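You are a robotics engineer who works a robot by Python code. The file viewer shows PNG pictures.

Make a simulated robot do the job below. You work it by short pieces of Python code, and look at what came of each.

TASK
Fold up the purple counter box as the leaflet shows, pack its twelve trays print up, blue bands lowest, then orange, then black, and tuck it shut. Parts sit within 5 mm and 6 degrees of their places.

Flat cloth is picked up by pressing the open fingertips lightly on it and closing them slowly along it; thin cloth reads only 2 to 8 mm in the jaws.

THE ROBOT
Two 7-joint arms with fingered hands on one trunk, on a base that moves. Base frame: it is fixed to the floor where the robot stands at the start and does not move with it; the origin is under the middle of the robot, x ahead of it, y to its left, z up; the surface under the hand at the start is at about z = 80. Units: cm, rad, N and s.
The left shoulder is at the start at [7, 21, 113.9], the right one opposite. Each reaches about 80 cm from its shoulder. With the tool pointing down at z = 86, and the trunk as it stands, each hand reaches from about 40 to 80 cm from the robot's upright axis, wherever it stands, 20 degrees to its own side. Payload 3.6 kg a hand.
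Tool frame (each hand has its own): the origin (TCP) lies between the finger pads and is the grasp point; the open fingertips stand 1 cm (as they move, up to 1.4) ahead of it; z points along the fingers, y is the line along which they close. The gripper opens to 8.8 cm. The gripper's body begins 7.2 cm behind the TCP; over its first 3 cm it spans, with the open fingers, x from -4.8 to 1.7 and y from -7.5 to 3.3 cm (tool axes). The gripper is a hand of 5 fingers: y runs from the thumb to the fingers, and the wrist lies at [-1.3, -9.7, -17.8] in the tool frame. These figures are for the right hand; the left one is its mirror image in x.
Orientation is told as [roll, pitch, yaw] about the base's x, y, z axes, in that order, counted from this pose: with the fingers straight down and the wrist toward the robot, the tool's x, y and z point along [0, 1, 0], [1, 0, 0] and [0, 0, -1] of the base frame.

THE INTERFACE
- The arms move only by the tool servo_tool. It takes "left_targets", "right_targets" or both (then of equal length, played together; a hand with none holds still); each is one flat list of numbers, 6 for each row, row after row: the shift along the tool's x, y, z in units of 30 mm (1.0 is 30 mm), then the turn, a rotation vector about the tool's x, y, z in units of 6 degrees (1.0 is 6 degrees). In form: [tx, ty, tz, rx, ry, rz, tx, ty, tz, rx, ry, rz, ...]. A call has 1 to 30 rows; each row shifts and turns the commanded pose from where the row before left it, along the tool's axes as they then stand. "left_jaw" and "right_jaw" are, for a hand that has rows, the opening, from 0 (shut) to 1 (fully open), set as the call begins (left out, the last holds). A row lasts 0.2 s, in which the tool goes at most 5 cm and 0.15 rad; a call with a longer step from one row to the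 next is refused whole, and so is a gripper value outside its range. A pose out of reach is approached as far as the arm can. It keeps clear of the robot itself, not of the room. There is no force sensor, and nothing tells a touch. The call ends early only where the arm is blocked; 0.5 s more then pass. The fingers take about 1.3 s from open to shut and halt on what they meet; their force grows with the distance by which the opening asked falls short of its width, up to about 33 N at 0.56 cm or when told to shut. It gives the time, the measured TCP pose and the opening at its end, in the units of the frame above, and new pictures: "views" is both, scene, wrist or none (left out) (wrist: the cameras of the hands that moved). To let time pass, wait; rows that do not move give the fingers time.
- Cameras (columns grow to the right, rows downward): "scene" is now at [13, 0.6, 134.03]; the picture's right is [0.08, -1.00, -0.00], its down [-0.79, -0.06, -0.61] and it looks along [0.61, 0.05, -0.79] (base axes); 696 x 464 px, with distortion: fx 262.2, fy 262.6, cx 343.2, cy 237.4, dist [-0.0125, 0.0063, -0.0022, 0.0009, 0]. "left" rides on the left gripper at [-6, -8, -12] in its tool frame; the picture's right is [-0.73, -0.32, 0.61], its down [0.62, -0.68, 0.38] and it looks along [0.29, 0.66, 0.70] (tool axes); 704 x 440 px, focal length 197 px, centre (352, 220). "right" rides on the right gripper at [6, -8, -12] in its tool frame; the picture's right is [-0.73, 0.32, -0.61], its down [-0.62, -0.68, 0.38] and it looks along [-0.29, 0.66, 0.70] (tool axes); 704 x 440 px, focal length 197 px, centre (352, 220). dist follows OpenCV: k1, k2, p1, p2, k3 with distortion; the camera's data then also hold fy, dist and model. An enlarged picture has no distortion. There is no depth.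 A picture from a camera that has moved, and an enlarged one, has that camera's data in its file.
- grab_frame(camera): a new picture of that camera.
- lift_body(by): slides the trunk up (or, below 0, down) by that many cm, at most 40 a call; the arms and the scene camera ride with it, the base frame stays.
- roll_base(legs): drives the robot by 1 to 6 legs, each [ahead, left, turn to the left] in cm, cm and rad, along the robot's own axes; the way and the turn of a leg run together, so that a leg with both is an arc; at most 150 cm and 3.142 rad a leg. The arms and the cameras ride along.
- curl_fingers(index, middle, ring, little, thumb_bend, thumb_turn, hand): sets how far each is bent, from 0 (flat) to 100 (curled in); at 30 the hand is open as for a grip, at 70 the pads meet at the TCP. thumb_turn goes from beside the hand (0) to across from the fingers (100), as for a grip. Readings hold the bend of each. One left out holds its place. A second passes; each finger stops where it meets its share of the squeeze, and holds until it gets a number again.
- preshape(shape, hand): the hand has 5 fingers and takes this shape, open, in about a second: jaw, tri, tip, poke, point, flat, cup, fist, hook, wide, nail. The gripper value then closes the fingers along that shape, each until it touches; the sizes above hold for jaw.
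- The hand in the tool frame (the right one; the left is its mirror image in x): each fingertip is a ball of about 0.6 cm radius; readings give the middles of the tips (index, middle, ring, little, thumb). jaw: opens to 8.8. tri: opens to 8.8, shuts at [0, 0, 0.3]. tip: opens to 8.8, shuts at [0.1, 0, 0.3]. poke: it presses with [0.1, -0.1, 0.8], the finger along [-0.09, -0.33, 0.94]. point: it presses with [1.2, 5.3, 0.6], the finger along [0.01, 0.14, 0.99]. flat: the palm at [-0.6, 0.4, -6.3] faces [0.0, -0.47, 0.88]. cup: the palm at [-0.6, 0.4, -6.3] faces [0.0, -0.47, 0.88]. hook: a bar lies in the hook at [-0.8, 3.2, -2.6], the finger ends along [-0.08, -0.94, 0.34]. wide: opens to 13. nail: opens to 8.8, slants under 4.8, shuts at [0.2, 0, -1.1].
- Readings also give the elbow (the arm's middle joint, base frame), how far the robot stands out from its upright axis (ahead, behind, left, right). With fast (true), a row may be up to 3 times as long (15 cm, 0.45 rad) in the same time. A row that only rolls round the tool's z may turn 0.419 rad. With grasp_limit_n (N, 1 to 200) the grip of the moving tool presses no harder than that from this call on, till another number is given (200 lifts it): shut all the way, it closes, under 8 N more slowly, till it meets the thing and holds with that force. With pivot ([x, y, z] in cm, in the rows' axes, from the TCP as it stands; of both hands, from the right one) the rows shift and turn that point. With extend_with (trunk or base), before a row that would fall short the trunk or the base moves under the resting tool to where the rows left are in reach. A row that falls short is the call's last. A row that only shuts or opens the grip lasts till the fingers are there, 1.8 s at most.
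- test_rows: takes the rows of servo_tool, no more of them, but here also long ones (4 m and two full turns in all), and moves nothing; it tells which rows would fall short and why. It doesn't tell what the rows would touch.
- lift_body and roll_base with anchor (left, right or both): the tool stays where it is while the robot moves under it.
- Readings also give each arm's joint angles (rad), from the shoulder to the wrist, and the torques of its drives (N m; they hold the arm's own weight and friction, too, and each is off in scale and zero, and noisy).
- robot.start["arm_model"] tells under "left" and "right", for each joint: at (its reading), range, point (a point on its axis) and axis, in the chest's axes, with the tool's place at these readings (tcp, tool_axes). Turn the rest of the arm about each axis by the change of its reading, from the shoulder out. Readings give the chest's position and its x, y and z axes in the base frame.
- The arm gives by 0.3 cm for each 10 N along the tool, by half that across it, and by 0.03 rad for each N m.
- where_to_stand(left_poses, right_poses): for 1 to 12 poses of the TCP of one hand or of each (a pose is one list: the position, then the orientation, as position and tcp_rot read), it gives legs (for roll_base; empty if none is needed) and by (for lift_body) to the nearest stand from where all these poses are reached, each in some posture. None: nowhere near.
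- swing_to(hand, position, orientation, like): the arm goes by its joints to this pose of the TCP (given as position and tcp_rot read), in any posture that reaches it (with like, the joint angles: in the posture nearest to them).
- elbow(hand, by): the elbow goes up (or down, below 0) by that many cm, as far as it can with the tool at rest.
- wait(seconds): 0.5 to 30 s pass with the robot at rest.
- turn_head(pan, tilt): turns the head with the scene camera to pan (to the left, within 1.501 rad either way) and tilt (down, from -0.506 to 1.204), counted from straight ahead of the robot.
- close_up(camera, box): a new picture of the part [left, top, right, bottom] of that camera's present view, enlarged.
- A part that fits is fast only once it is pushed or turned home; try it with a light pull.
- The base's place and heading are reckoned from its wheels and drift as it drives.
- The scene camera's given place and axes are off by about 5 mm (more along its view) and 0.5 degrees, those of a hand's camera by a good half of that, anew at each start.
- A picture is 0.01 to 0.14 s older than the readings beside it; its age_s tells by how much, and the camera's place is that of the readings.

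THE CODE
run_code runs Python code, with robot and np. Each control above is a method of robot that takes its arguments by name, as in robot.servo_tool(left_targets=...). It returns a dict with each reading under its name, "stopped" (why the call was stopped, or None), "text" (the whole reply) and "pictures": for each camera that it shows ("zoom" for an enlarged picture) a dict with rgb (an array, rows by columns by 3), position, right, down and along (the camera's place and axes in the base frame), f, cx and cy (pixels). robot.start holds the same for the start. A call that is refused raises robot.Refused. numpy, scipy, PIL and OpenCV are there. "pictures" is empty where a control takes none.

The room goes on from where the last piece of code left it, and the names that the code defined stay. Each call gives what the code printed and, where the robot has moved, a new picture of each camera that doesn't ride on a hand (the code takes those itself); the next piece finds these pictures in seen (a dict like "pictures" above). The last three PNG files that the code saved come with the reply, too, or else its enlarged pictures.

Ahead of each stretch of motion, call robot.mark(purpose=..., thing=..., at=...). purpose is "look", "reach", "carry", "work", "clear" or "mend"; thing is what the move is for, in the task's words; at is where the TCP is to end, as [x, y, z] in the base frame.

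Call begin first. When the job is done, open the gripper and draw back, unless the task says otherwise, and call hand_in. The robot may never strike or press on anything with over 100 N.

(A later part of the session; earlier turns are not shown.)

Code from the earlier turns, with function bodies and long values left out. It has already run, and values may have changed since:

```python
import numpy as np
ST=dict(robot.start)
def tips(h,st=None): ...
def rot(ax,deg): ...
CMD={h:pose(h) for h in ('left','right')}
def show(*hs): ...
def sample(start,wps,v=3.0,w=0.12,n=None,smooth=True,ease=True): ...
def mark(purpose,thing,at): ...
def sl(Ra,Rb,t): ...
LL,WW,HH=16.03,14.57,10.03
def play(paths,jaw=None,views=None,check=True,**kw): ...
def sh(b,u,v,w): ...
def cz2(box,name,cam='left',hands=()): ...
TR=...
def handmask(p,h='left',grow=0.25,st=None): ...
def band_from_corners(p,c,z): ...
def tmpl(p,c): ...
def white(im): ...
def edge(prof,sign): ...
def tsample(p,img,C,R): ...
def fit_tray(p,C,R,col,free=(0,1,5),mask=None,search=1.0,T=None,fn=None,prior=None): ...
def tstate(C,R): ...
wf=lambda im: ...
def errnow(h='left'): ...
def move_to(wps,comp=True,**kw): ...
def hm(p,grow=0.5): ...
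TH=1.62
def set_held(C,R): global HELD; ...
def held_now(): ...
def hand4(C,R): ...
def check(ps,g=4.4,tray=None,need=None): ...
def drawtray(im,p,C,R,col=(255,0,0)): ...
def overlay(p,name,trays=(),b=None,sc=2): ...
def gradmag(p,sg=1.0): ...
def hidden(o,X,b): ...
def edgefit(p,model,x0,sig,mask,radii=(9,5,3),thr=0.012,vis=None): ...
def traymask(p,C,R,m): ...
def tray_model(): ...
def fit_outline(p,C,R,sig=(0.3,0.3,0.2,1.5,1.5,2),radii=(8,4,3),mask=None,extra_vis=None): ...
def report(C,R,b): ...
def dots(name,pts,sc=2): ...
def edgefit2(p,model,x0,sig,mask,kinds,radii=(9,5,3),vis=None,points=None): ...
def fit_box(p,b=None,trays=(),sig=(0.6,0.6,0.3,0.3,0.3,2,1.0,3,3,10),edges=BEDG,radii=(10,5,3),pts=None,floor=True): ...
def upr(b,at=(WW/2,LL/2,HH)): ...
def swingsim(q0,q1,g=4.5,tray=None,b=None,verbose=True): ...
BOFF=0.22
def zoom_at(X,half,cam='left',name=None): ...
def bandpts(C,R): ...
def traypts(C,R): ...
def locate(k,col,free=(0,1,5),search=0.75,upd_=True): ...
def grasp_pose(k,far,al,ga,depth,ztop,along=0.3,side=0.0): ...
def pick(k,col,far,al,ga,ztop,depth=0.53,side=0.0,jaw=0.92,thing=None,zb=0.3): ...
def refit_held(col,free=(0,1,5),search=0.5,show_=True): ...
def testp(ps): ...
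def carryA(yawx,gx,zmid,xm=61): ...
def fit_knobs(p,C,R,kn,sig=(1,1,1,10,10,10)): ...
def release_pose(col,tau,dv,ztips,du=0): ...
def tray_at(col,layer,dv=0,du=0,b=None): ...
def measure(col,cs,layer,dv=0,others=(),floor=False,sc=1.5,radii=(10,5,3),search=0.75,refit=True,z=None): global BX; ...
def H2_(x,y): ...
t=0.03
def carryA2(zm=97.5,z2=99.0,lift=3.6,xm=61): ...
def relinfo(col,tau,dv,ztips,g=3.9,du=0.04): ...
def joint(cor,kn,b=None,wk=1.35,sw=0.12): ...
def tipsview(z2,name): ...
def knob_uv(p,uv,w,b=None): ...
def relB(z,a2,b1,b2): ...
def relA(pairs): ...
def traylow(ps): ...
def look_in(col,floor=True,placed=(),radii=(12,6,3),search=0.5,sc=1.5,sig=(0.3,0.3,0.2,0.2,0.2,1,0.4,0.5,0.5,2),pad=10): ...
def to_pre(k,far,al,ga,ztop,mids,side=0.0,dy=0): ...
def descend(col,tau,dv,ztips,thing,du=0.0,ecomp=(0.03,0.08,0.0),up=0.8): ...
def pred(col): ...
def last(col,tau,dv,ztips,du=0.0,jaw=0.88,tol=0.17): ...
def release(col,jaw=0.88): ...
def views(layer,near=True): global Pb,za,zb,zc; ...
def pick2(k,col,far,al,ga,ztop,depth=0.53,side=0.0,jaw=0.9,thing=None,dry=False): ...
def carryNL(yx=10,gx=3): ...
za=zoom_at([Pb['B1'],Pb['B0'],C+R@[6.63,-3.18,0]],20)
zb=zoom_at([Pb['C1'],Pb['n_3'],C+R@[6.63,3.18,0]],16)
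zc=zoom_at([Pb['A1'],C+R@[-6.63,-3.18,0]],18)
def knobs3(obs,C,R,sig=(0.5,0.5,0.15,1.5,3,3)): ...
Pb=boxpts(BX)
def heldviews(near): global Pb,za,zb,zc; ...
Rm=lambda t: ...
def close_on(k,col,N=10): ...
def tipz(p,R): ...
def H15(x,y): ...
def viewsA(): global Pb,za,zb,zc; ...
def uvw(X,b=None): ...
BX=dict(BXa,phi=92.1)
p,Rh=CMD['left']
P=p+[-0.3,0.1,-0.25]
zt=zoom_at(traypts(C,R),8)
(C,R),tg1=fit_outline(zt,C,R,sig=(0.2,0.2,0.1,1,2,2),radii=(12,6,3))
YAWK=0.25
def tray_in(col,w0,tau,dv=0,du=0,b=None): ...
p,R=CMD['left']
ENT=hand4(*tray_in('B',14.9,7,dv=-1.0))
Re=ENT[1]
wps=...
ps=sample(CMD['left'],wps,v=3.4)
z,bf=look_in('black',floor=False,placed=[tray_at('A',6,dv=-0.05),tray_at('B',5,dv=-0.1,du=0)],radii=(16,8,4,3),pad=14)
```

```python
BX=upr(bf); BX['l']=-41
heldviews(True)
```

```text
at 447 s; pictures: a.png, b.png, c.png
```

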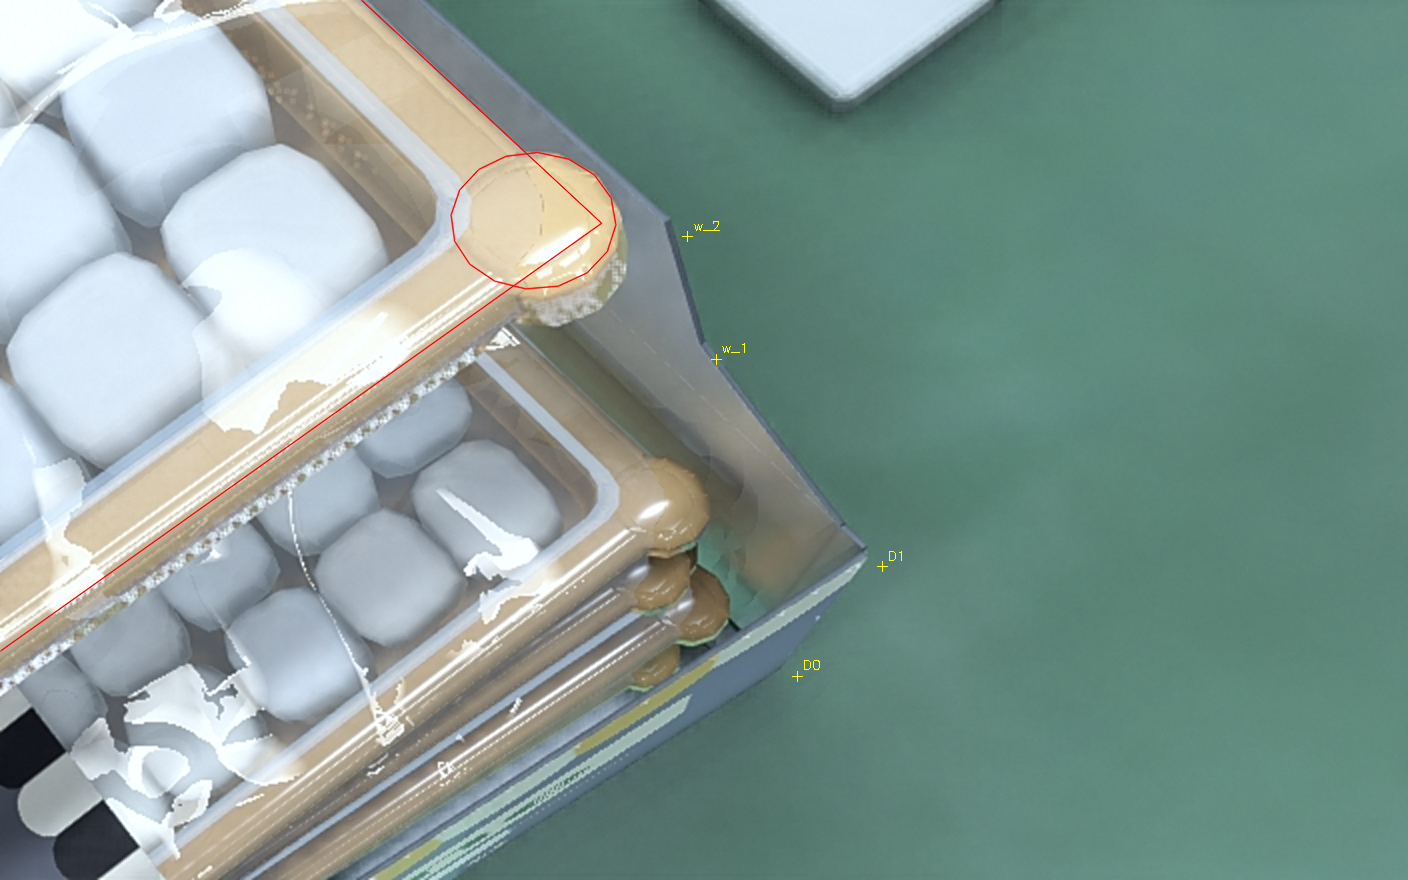

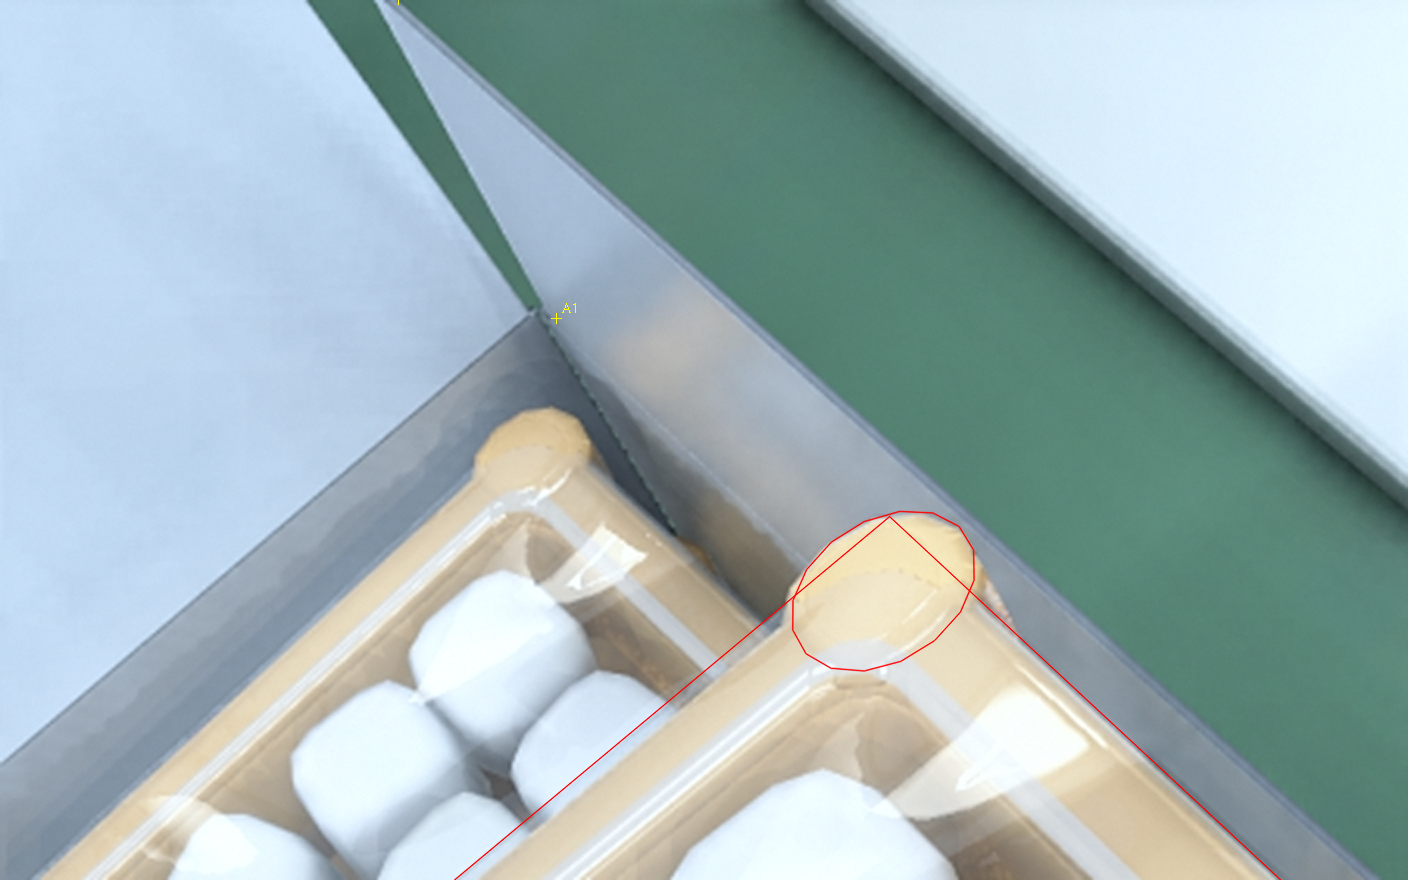

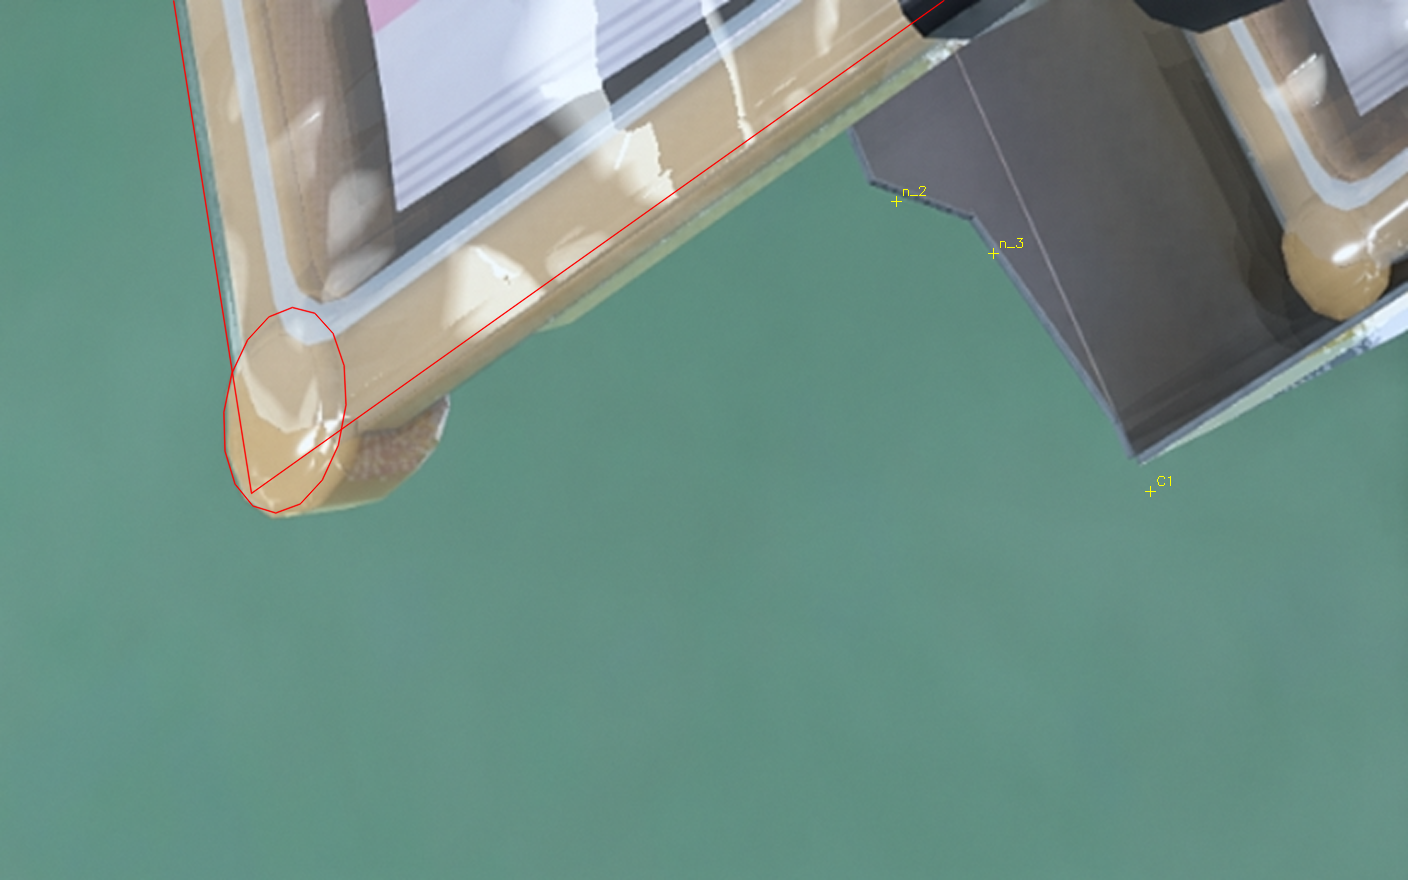

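```python
cor=[(za,(t,LL-t,HH),H2_(862,549)),(zc,(WW-t,LL-t,HH),H2_(1138,456)),(zb,(t,t,HH),H2_(538,312)),(za,tuple(np.array(uvw(Pb['w_2']))+[t,0,0]),H2_(665,221)),(za,tuple(np.array(uvw(Pb['w_1']))+[t,0,0]),H2_(701,343))]
kn=[('B5',za,(-1,1),H2_(665,500)),('B5',zc,(1,1),H2_(1333,250)),('A6',zb,(-1,-1),H2_(532,453))]
bj=joint(cor,kn); BX=upr(bj); BX['l']=-41; print(BX['p'],BX['phi']); report(*held_now(),BX)
for tau in (4,7): relinfo('B',tau,-0.1,90.95,g=4.6)
```

```text
[ 0.15  0.02  0.03 -0.11  0.12 -0.11  0.26 -0.09] {'A6': array([7.34, 3.69, 1.  ]), 'B5': array([ 7.23, 11.92,  3.16])}
[ 0.1 -0.2  0.2  0.   0.1 -0.1  0.4 -0.2 -0.9  0.4  0.3 -0.2 -0.4  0.1 -0.  -0.   0.   1.4]
[68.25  8.15 80.45] 92.2377802067177
centre uvw [ 7.61 11.13 16.83] gapT [0.49 0.69] gapN [ 0.04 -0.16] yaw 0.4 roll 7.7 pitch 0.2 phi 92.2
tau 4 dv -0.1 TCP [57.24 15.56 91.58] pivot v,w [8.91 9.98] ->centre v 11.91 tips v [ 8.07  8.05 15.65] {'Fw': (0.65, 'th')}
tau 7 dv -0.1 TCP [57.3  15.56 91.76] pivot v,w [ 8.91 10.03] ->centre v 11.91 tips v [ 8.04  8.02 15.58] {'Fw': (1.07, 'th')}
at 447 s; pictures: none, as the robot has not moved
```

```python
descend('B',5,-0.08,90.97,'black tray',du=0.02,ecomp=(0.0,0.08,0))
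C,R=held_now(); report(C,R,BX); heldviews(True)
```

```text
tau 5 dv -0.08 TCP [57.24 15.54 91.66] pivot v,w [ 8.93 10.02] ->centre v 11.93 tips v [ 8.08  8.06 15.65] {'Fw': (0.86, 'th')}
rows 4 {'T': (0.8, 'tray', 3), 'N': (0.8, 'tray', 3), 'Fw': (1.5, 'tray', 3), 'w': (0.2, 'tray', 2), 'n': (0.2, 'tray', 3)} arm: m 0.17 clr 18.4 err 0.0 [ 1.19  2.39 -2.11  2.1   0.61 -0.33  1.36] [ 33.  31. 132.]
every row is in reach
left p [57.47 15.37 92.48] z [-0.11 -0.09 -0.99] y [ 0.99 -0.13 -0.1 ] err [ 0.08 -0.09  0.02] 0.3deg gap 6.38 q [ 1.18  2.4  -2.1   2.1   0.62 -0.32  1.35]
centre uvw [ 7.24 11.53 12.71] gapT [0.11 0.32] gapN [0.41 0.21] yaw 0.4 roll 4.9 pitch -0.2 phi 92.2
at 448 s; pictures: scene, a.png, b.png, c.png
```

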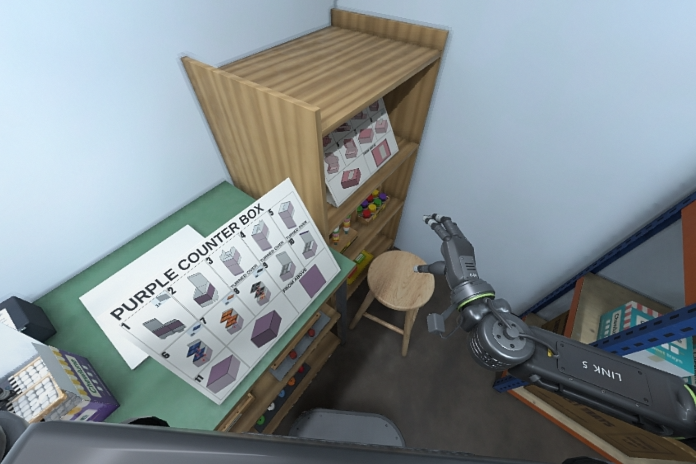

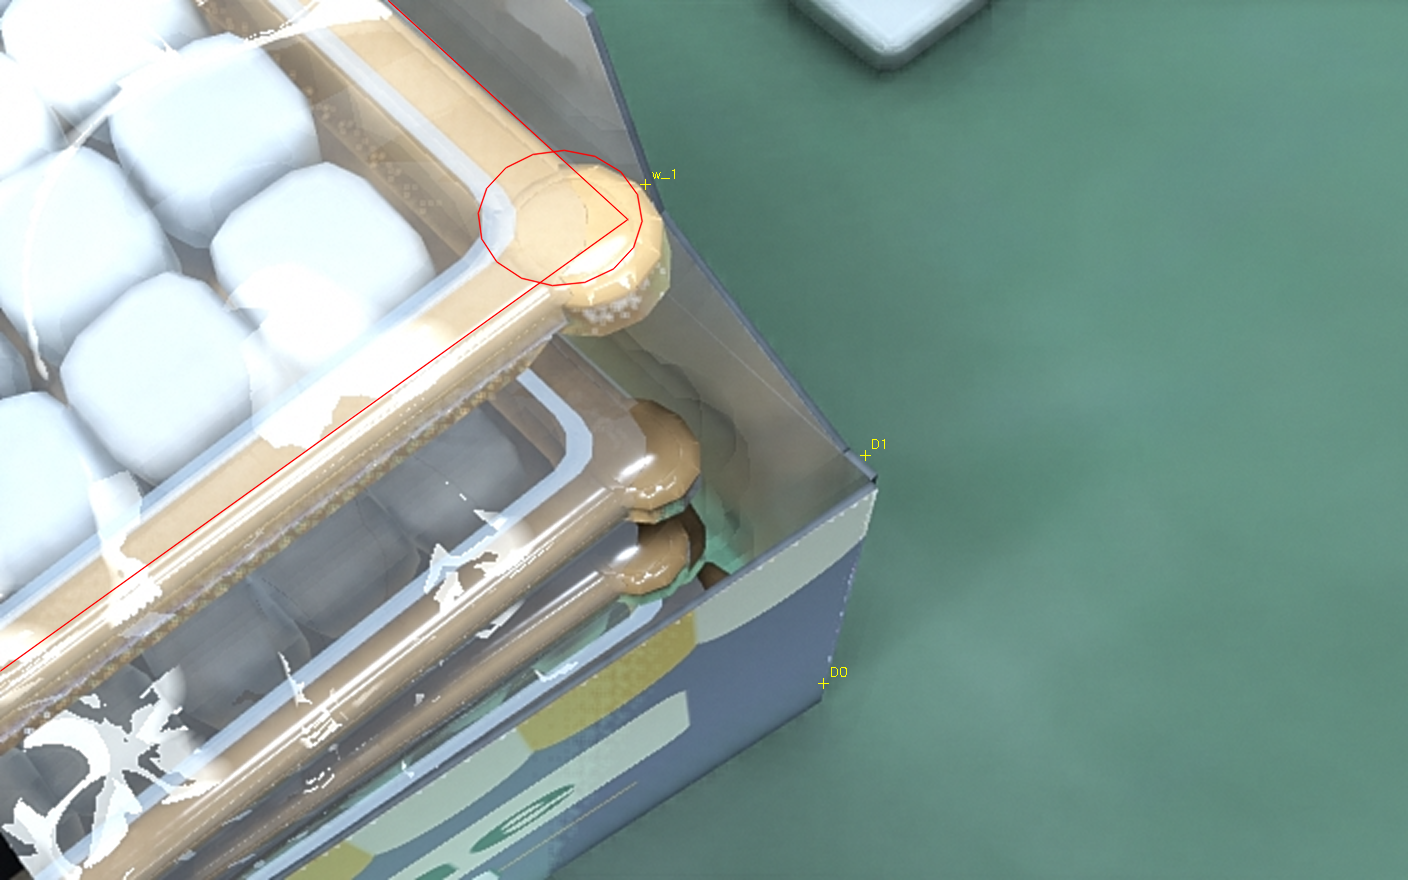

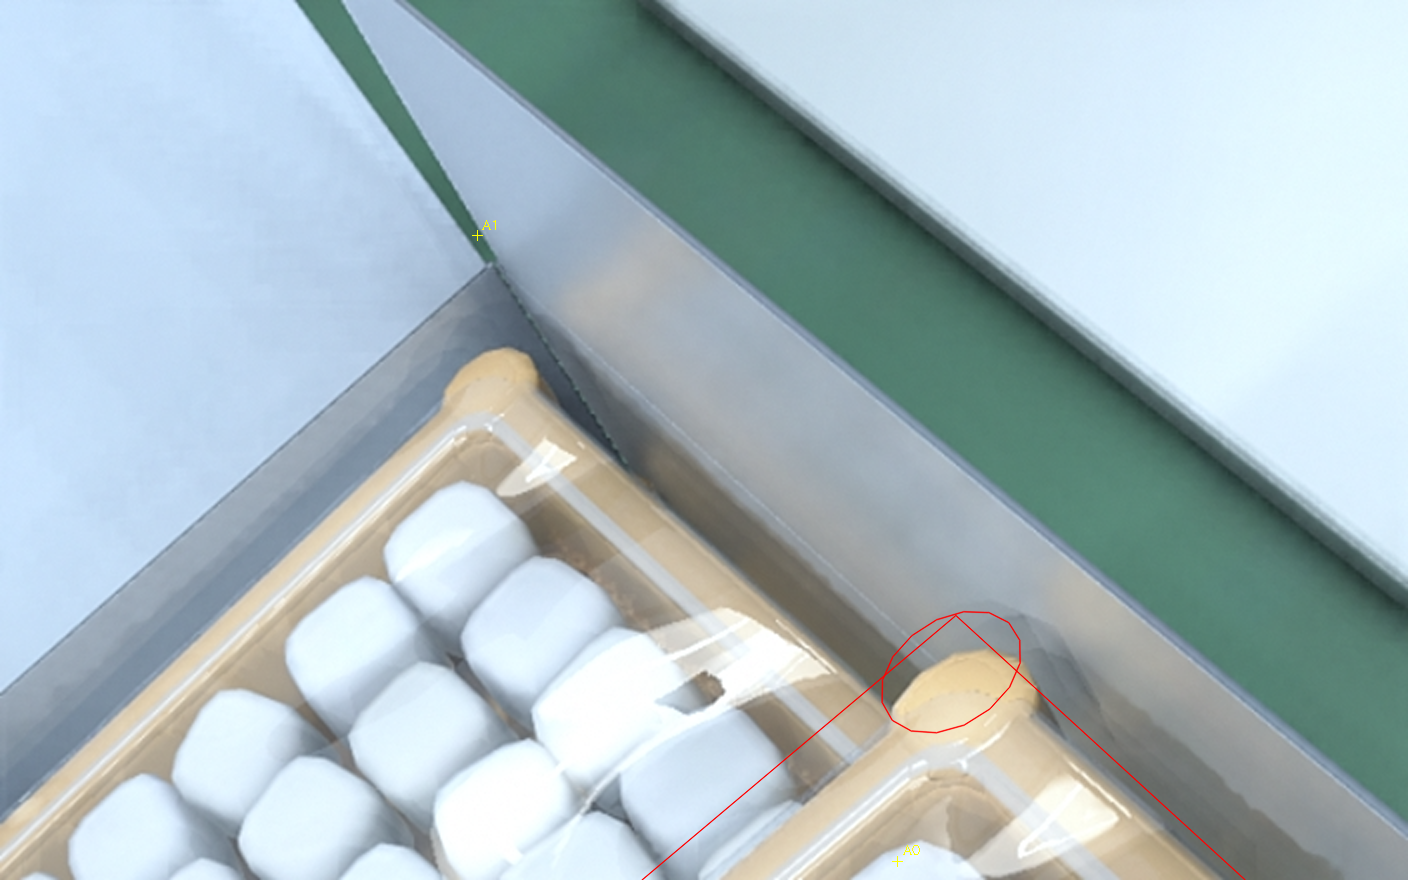

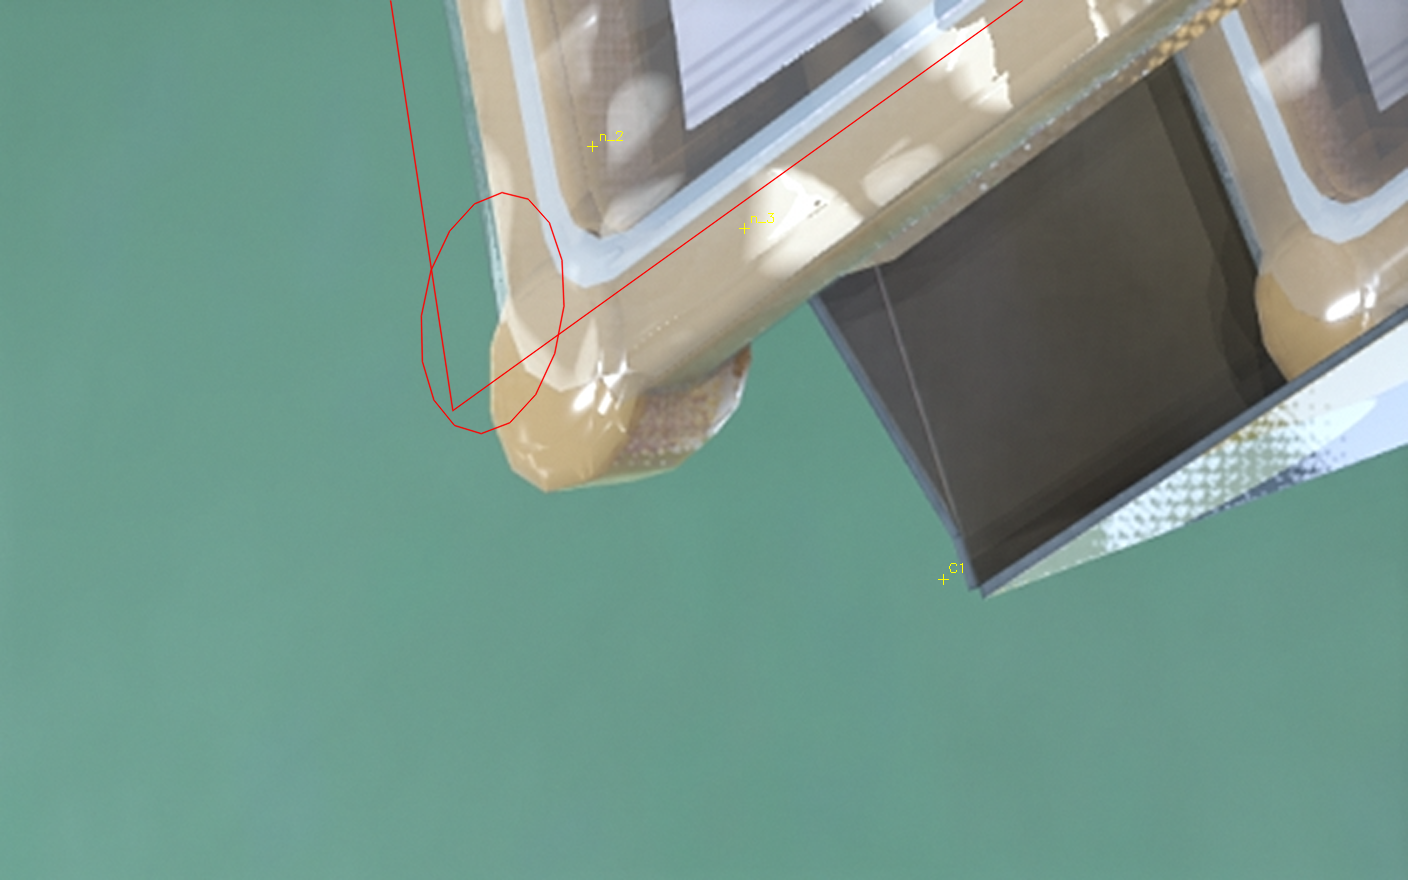

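```python
cor=[(za,(t,LL-t,HH),H2_(871,483)),(zc,(WW-t,LL-t,HH),H2_(980,586)),(zb,(t,t,HH),H2_(493,266))]
kn=[('B5',za,(-1,1),H2_(648,447)),('B5',zc,(1,1),H2_(1318,303)),('A6',zb,(-1,-1),H2_(491,388))]
bj=joint(cor,kn); BX=upr(bj); BX['l']=-41; print(BX['p'],BX['phi'])
C,R=held_now(); C,R=knobs3([(za,(-1,1),H2_(583,232)),(zb,(-1,-1),H2_(966,708)),(zc,(1,1),H2_(562,377))],C,R); report(C,R,BX)
C,R=held_now(); zz=zoom_at(bandpts(C,R),10); Cb,Rb2,ncc,fr,x=fit_tray(zz,C+BOFF*R[:,0],R,'black',free=(0,1),mask=hm(zz),search=0.5); C,R=Cb-BOFF*Rb2[:,0],Rb2; print(x,ncc)
zt=zoom_at(traypts(C,R),8); (C,R),tg1=fit_outline(zt,C,R,sig=(0.2,0.2,0.1,1,2,2),radii=(12,6,3)); report(C,R,BX); set_held(C,R); overlay(zt,'b.png',[(C,R)])
```

```text
[-0.1   0.05 -0.22 -0.04 -0.04 -0.16  0.14 -0.02] {'A6': array([7.35, 3.74, 1.  ]), 'B5': array([ 7.21, 11.91,  3.36])}
[-0.1 -0.1  0.   0.1  0.  -0.   0.1  0.1 -0.1 -0.1  0.   0.  -0.   1.6]
[68.12  8.17 80.23] 92.37281744070725
knobs [-0.02  0.18 -0.18  0.13  0.12  0.95] [ 0.   0.   0.  -0.3 -0.1  0.1]
centre uvw [ 7.2  11.62 12.76] gapT [0.13 0.22] gapN [0.39 0.3 ] yaw 1.5 roll 5.1 pitch -0.2 phi 92.4
[-0.18  0.23] 0.95939934
tray fit d [ 0.18 -0.11 -0.27  0.21 -0.17  1.01] med 0.24 inl 0.98 n 47
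centre uvw [ 7.21 11.56 12.68] gapT [0.14 0.23] gapN [0.38 0.29] yaw 1.6 roll 5.1 pitch 0.1 phi 92.4
at 448 s; pictures: b.png
```

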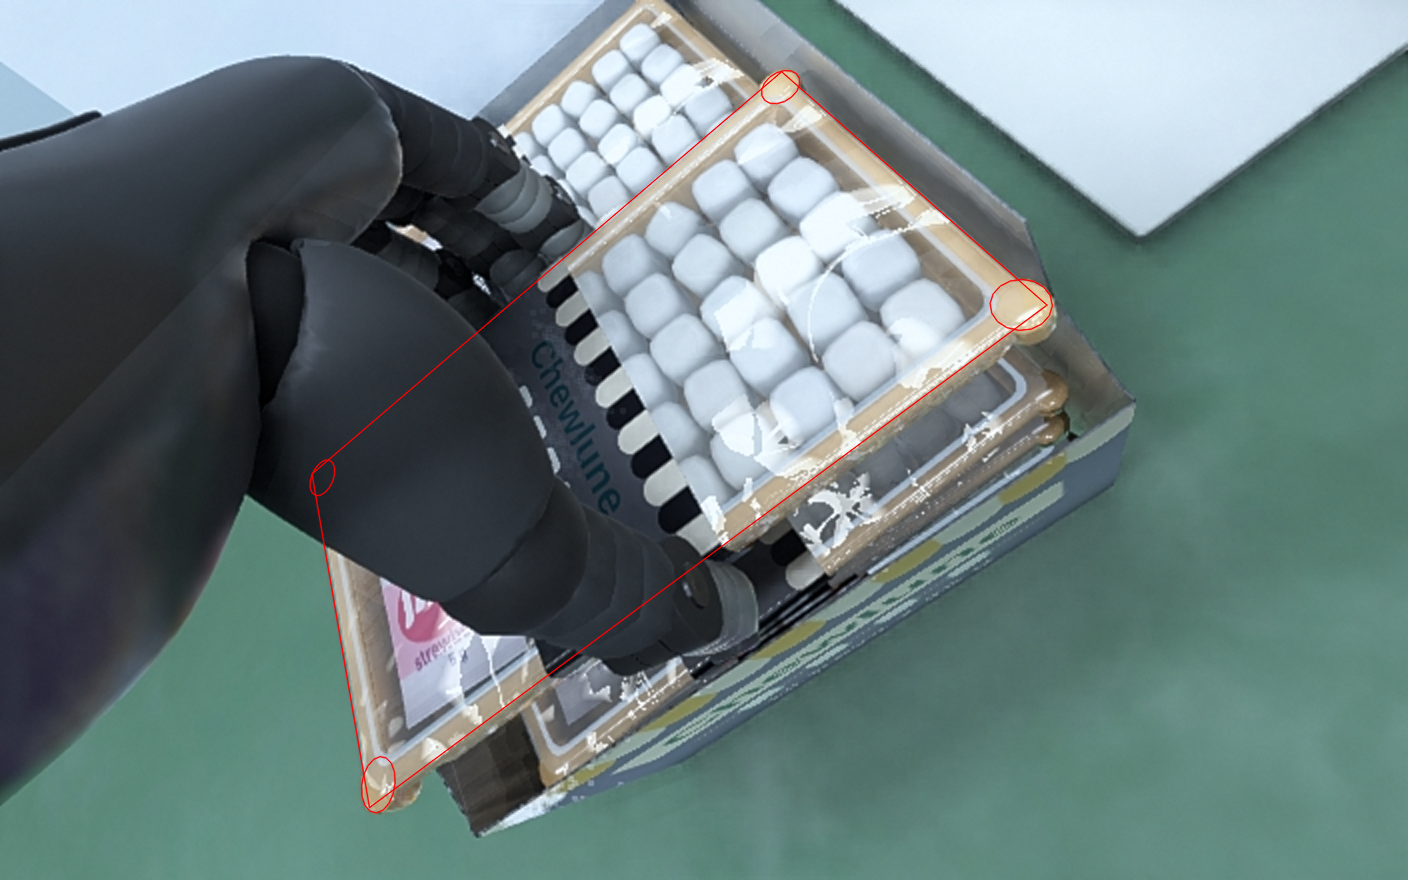

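```python
ok=last('B',5,-0.08,90.88,du=0.04,jaw=0.9); print(ok)
if ok: views(6,True)
```

```text
tau 5 dv -0.08 TCP [57.26 15.59 91.56] pivot v,w [8.93 9.88] ->centre v 11.93 tips v [ 7.96  7.91 15.55] {'Fw': (1.01, 'th')}
pivot w 9.85 -> v 11.98 u 7.41 yaw 1.0 tips z [90.97 90.89 91.04 91.76] v [ 7.99  7.95 15.59]
err u 0.08 v 0.04
[34.0, 34.0, 34.0, 34.0, 35.0, 98.0] [[5.74, 7.01, 10.66], [7.1, 6.95, 10.53], [8.55, 6.78, 10.63], [6.78, 16.02, 11.51]]
True
at 451 s; pictures: scene, a.png, b.png, c.png
```

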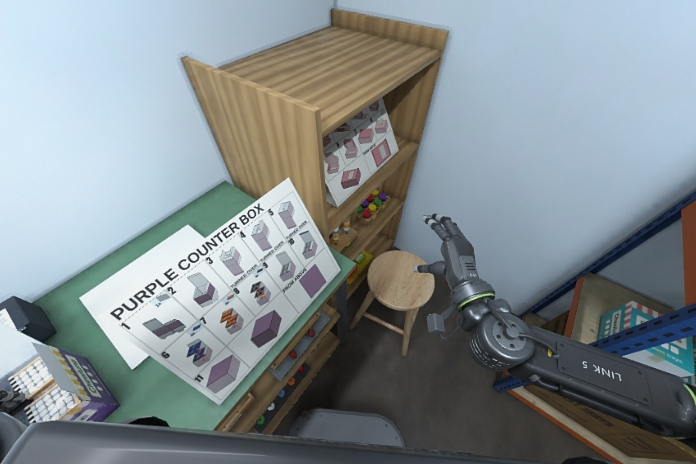

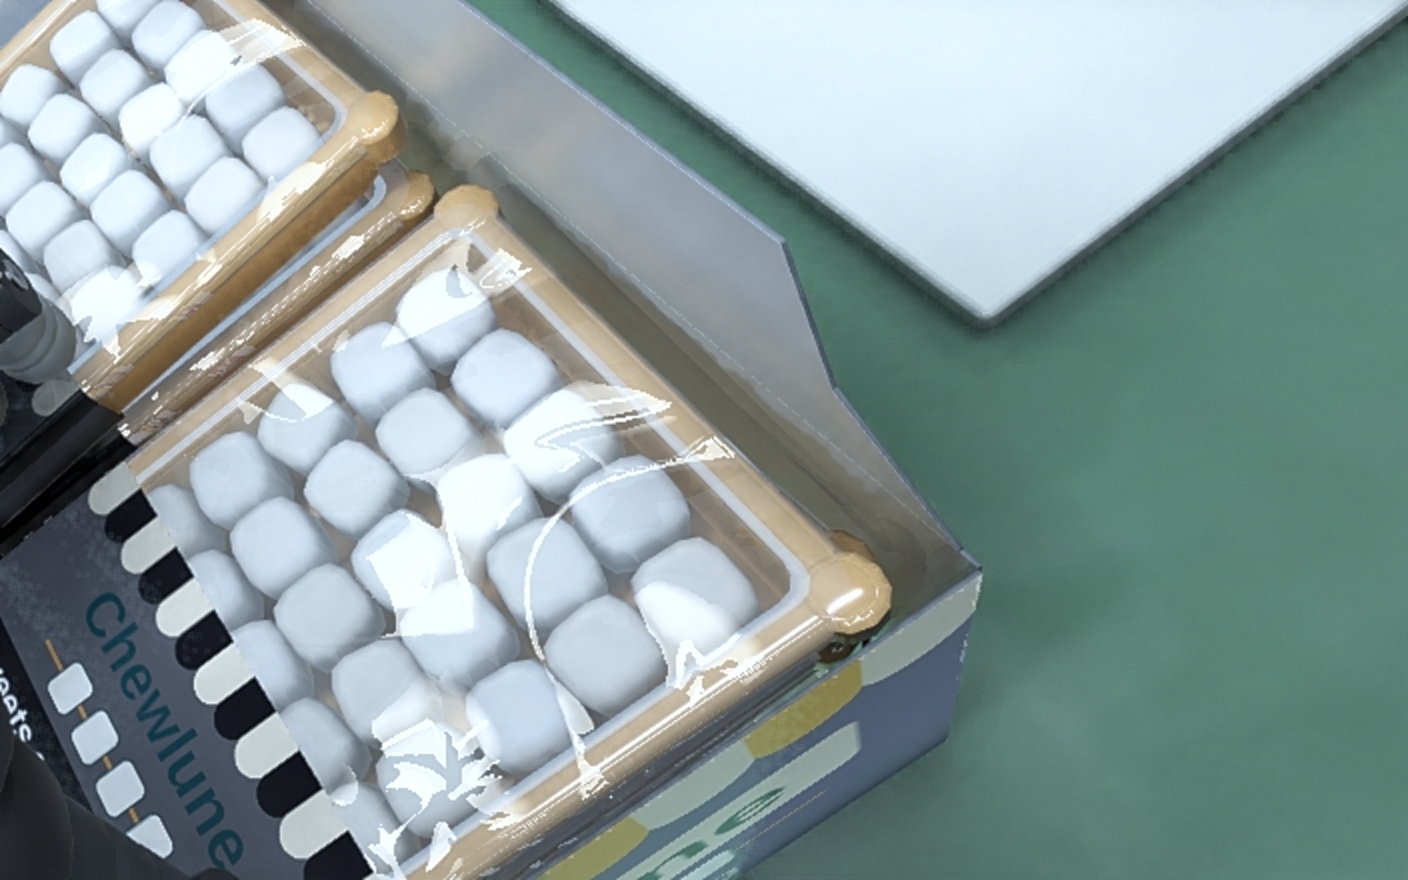

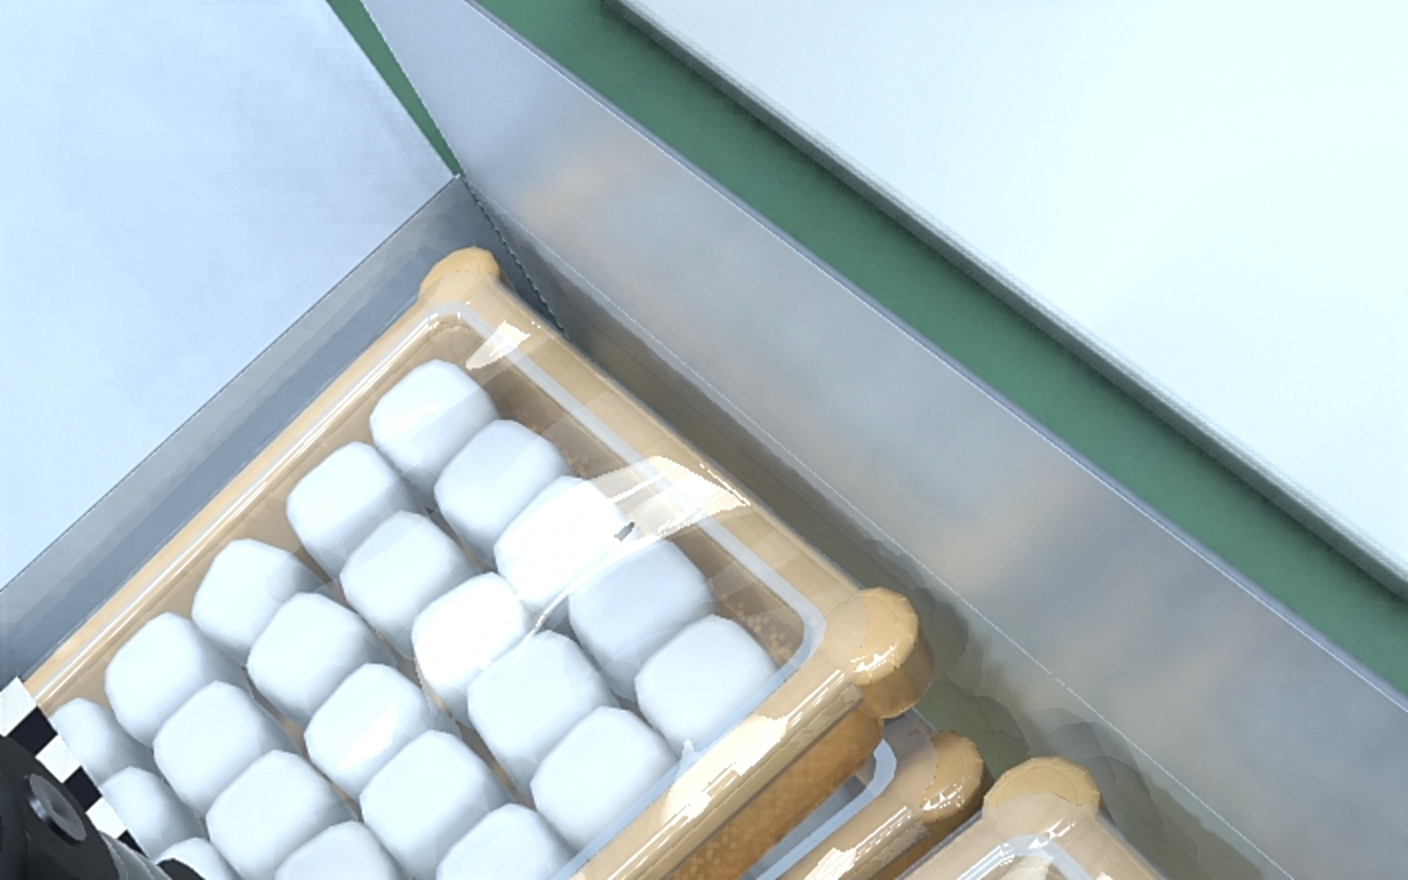

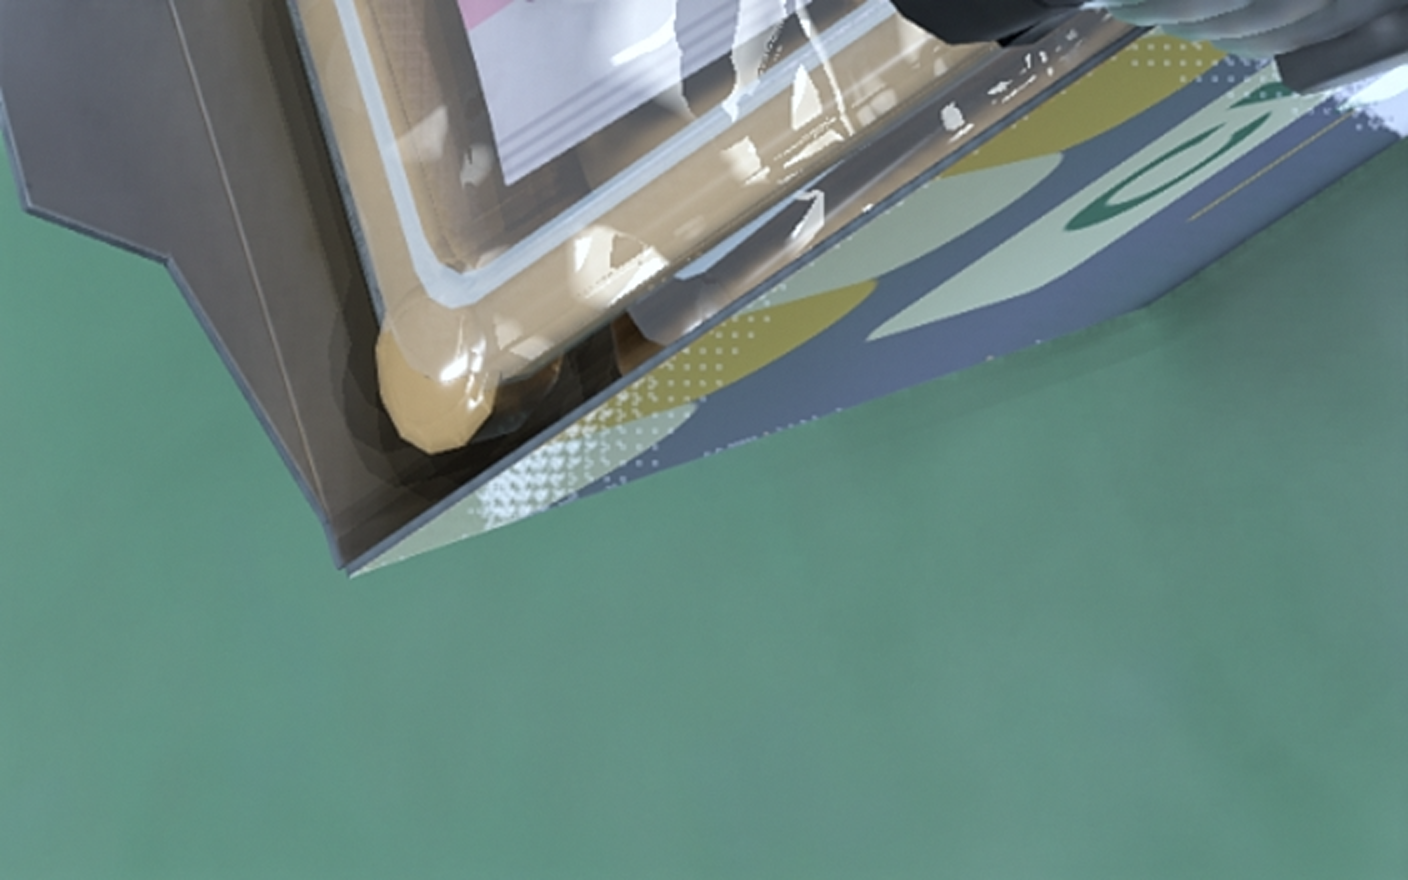

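```python
cor=[(za,(t,LL-t,HH),H2_(977,568)),(zc,(WW-t,LL-t,HH),H2_(347,567)),(zb,(t,t,HH),H2_(462,175))]
kn=[('B6',za,(-1,1),H2_(848,591)),('B6',za,(-1,-1),H2_(466,212)),('B6',zc,(1,1),H2_(432,368)),('A6',zb,(-1,-1),H2_(460,283)),('A6',zb,(-1,1),H2_(868,636))]
bj=joint(cor,kn); print(bj['p'],bj['phi'],bj['R'])
import os; print(sorted(f for f in os.listdir('.') if f.endswith('.png'))[:80])
z1=cz2([245,215,335,290],'a.png','scene'); z2=cz2([175,330,265,405],'b.png','scene'); z3=cz2([240,255,340,350],'c.png','scene')
```

```text
[ 0.03 -0.09  0.14  0.18 -0.2   0.1  -0.17 -0.06] {'A6': array([7.25, 3.98, 2.98]), 'B6': array([ 7.37, 12.18, -0.29])}
[-0.1  0.3  0.2 -0.1 -0.2 -0.1 -0.2 -0.1  0.4 -0.6 -0.2  0.2  0.8  0.4 -0.5 -0.2  1.3 -0.9]
[68.18  8.11 80.37] 92.20535796063234 [[ 0.08 -1.   -0.  ]
 [ 1.    0.08 -0.  ]
 [ 0.   -0.    1.  ]]
['a.png', 'b.png', 'c.png', 'l.png', 'r.png', 's.png', 'z.png']
at 451 s; pictures: a.png, b.png, c.png
```

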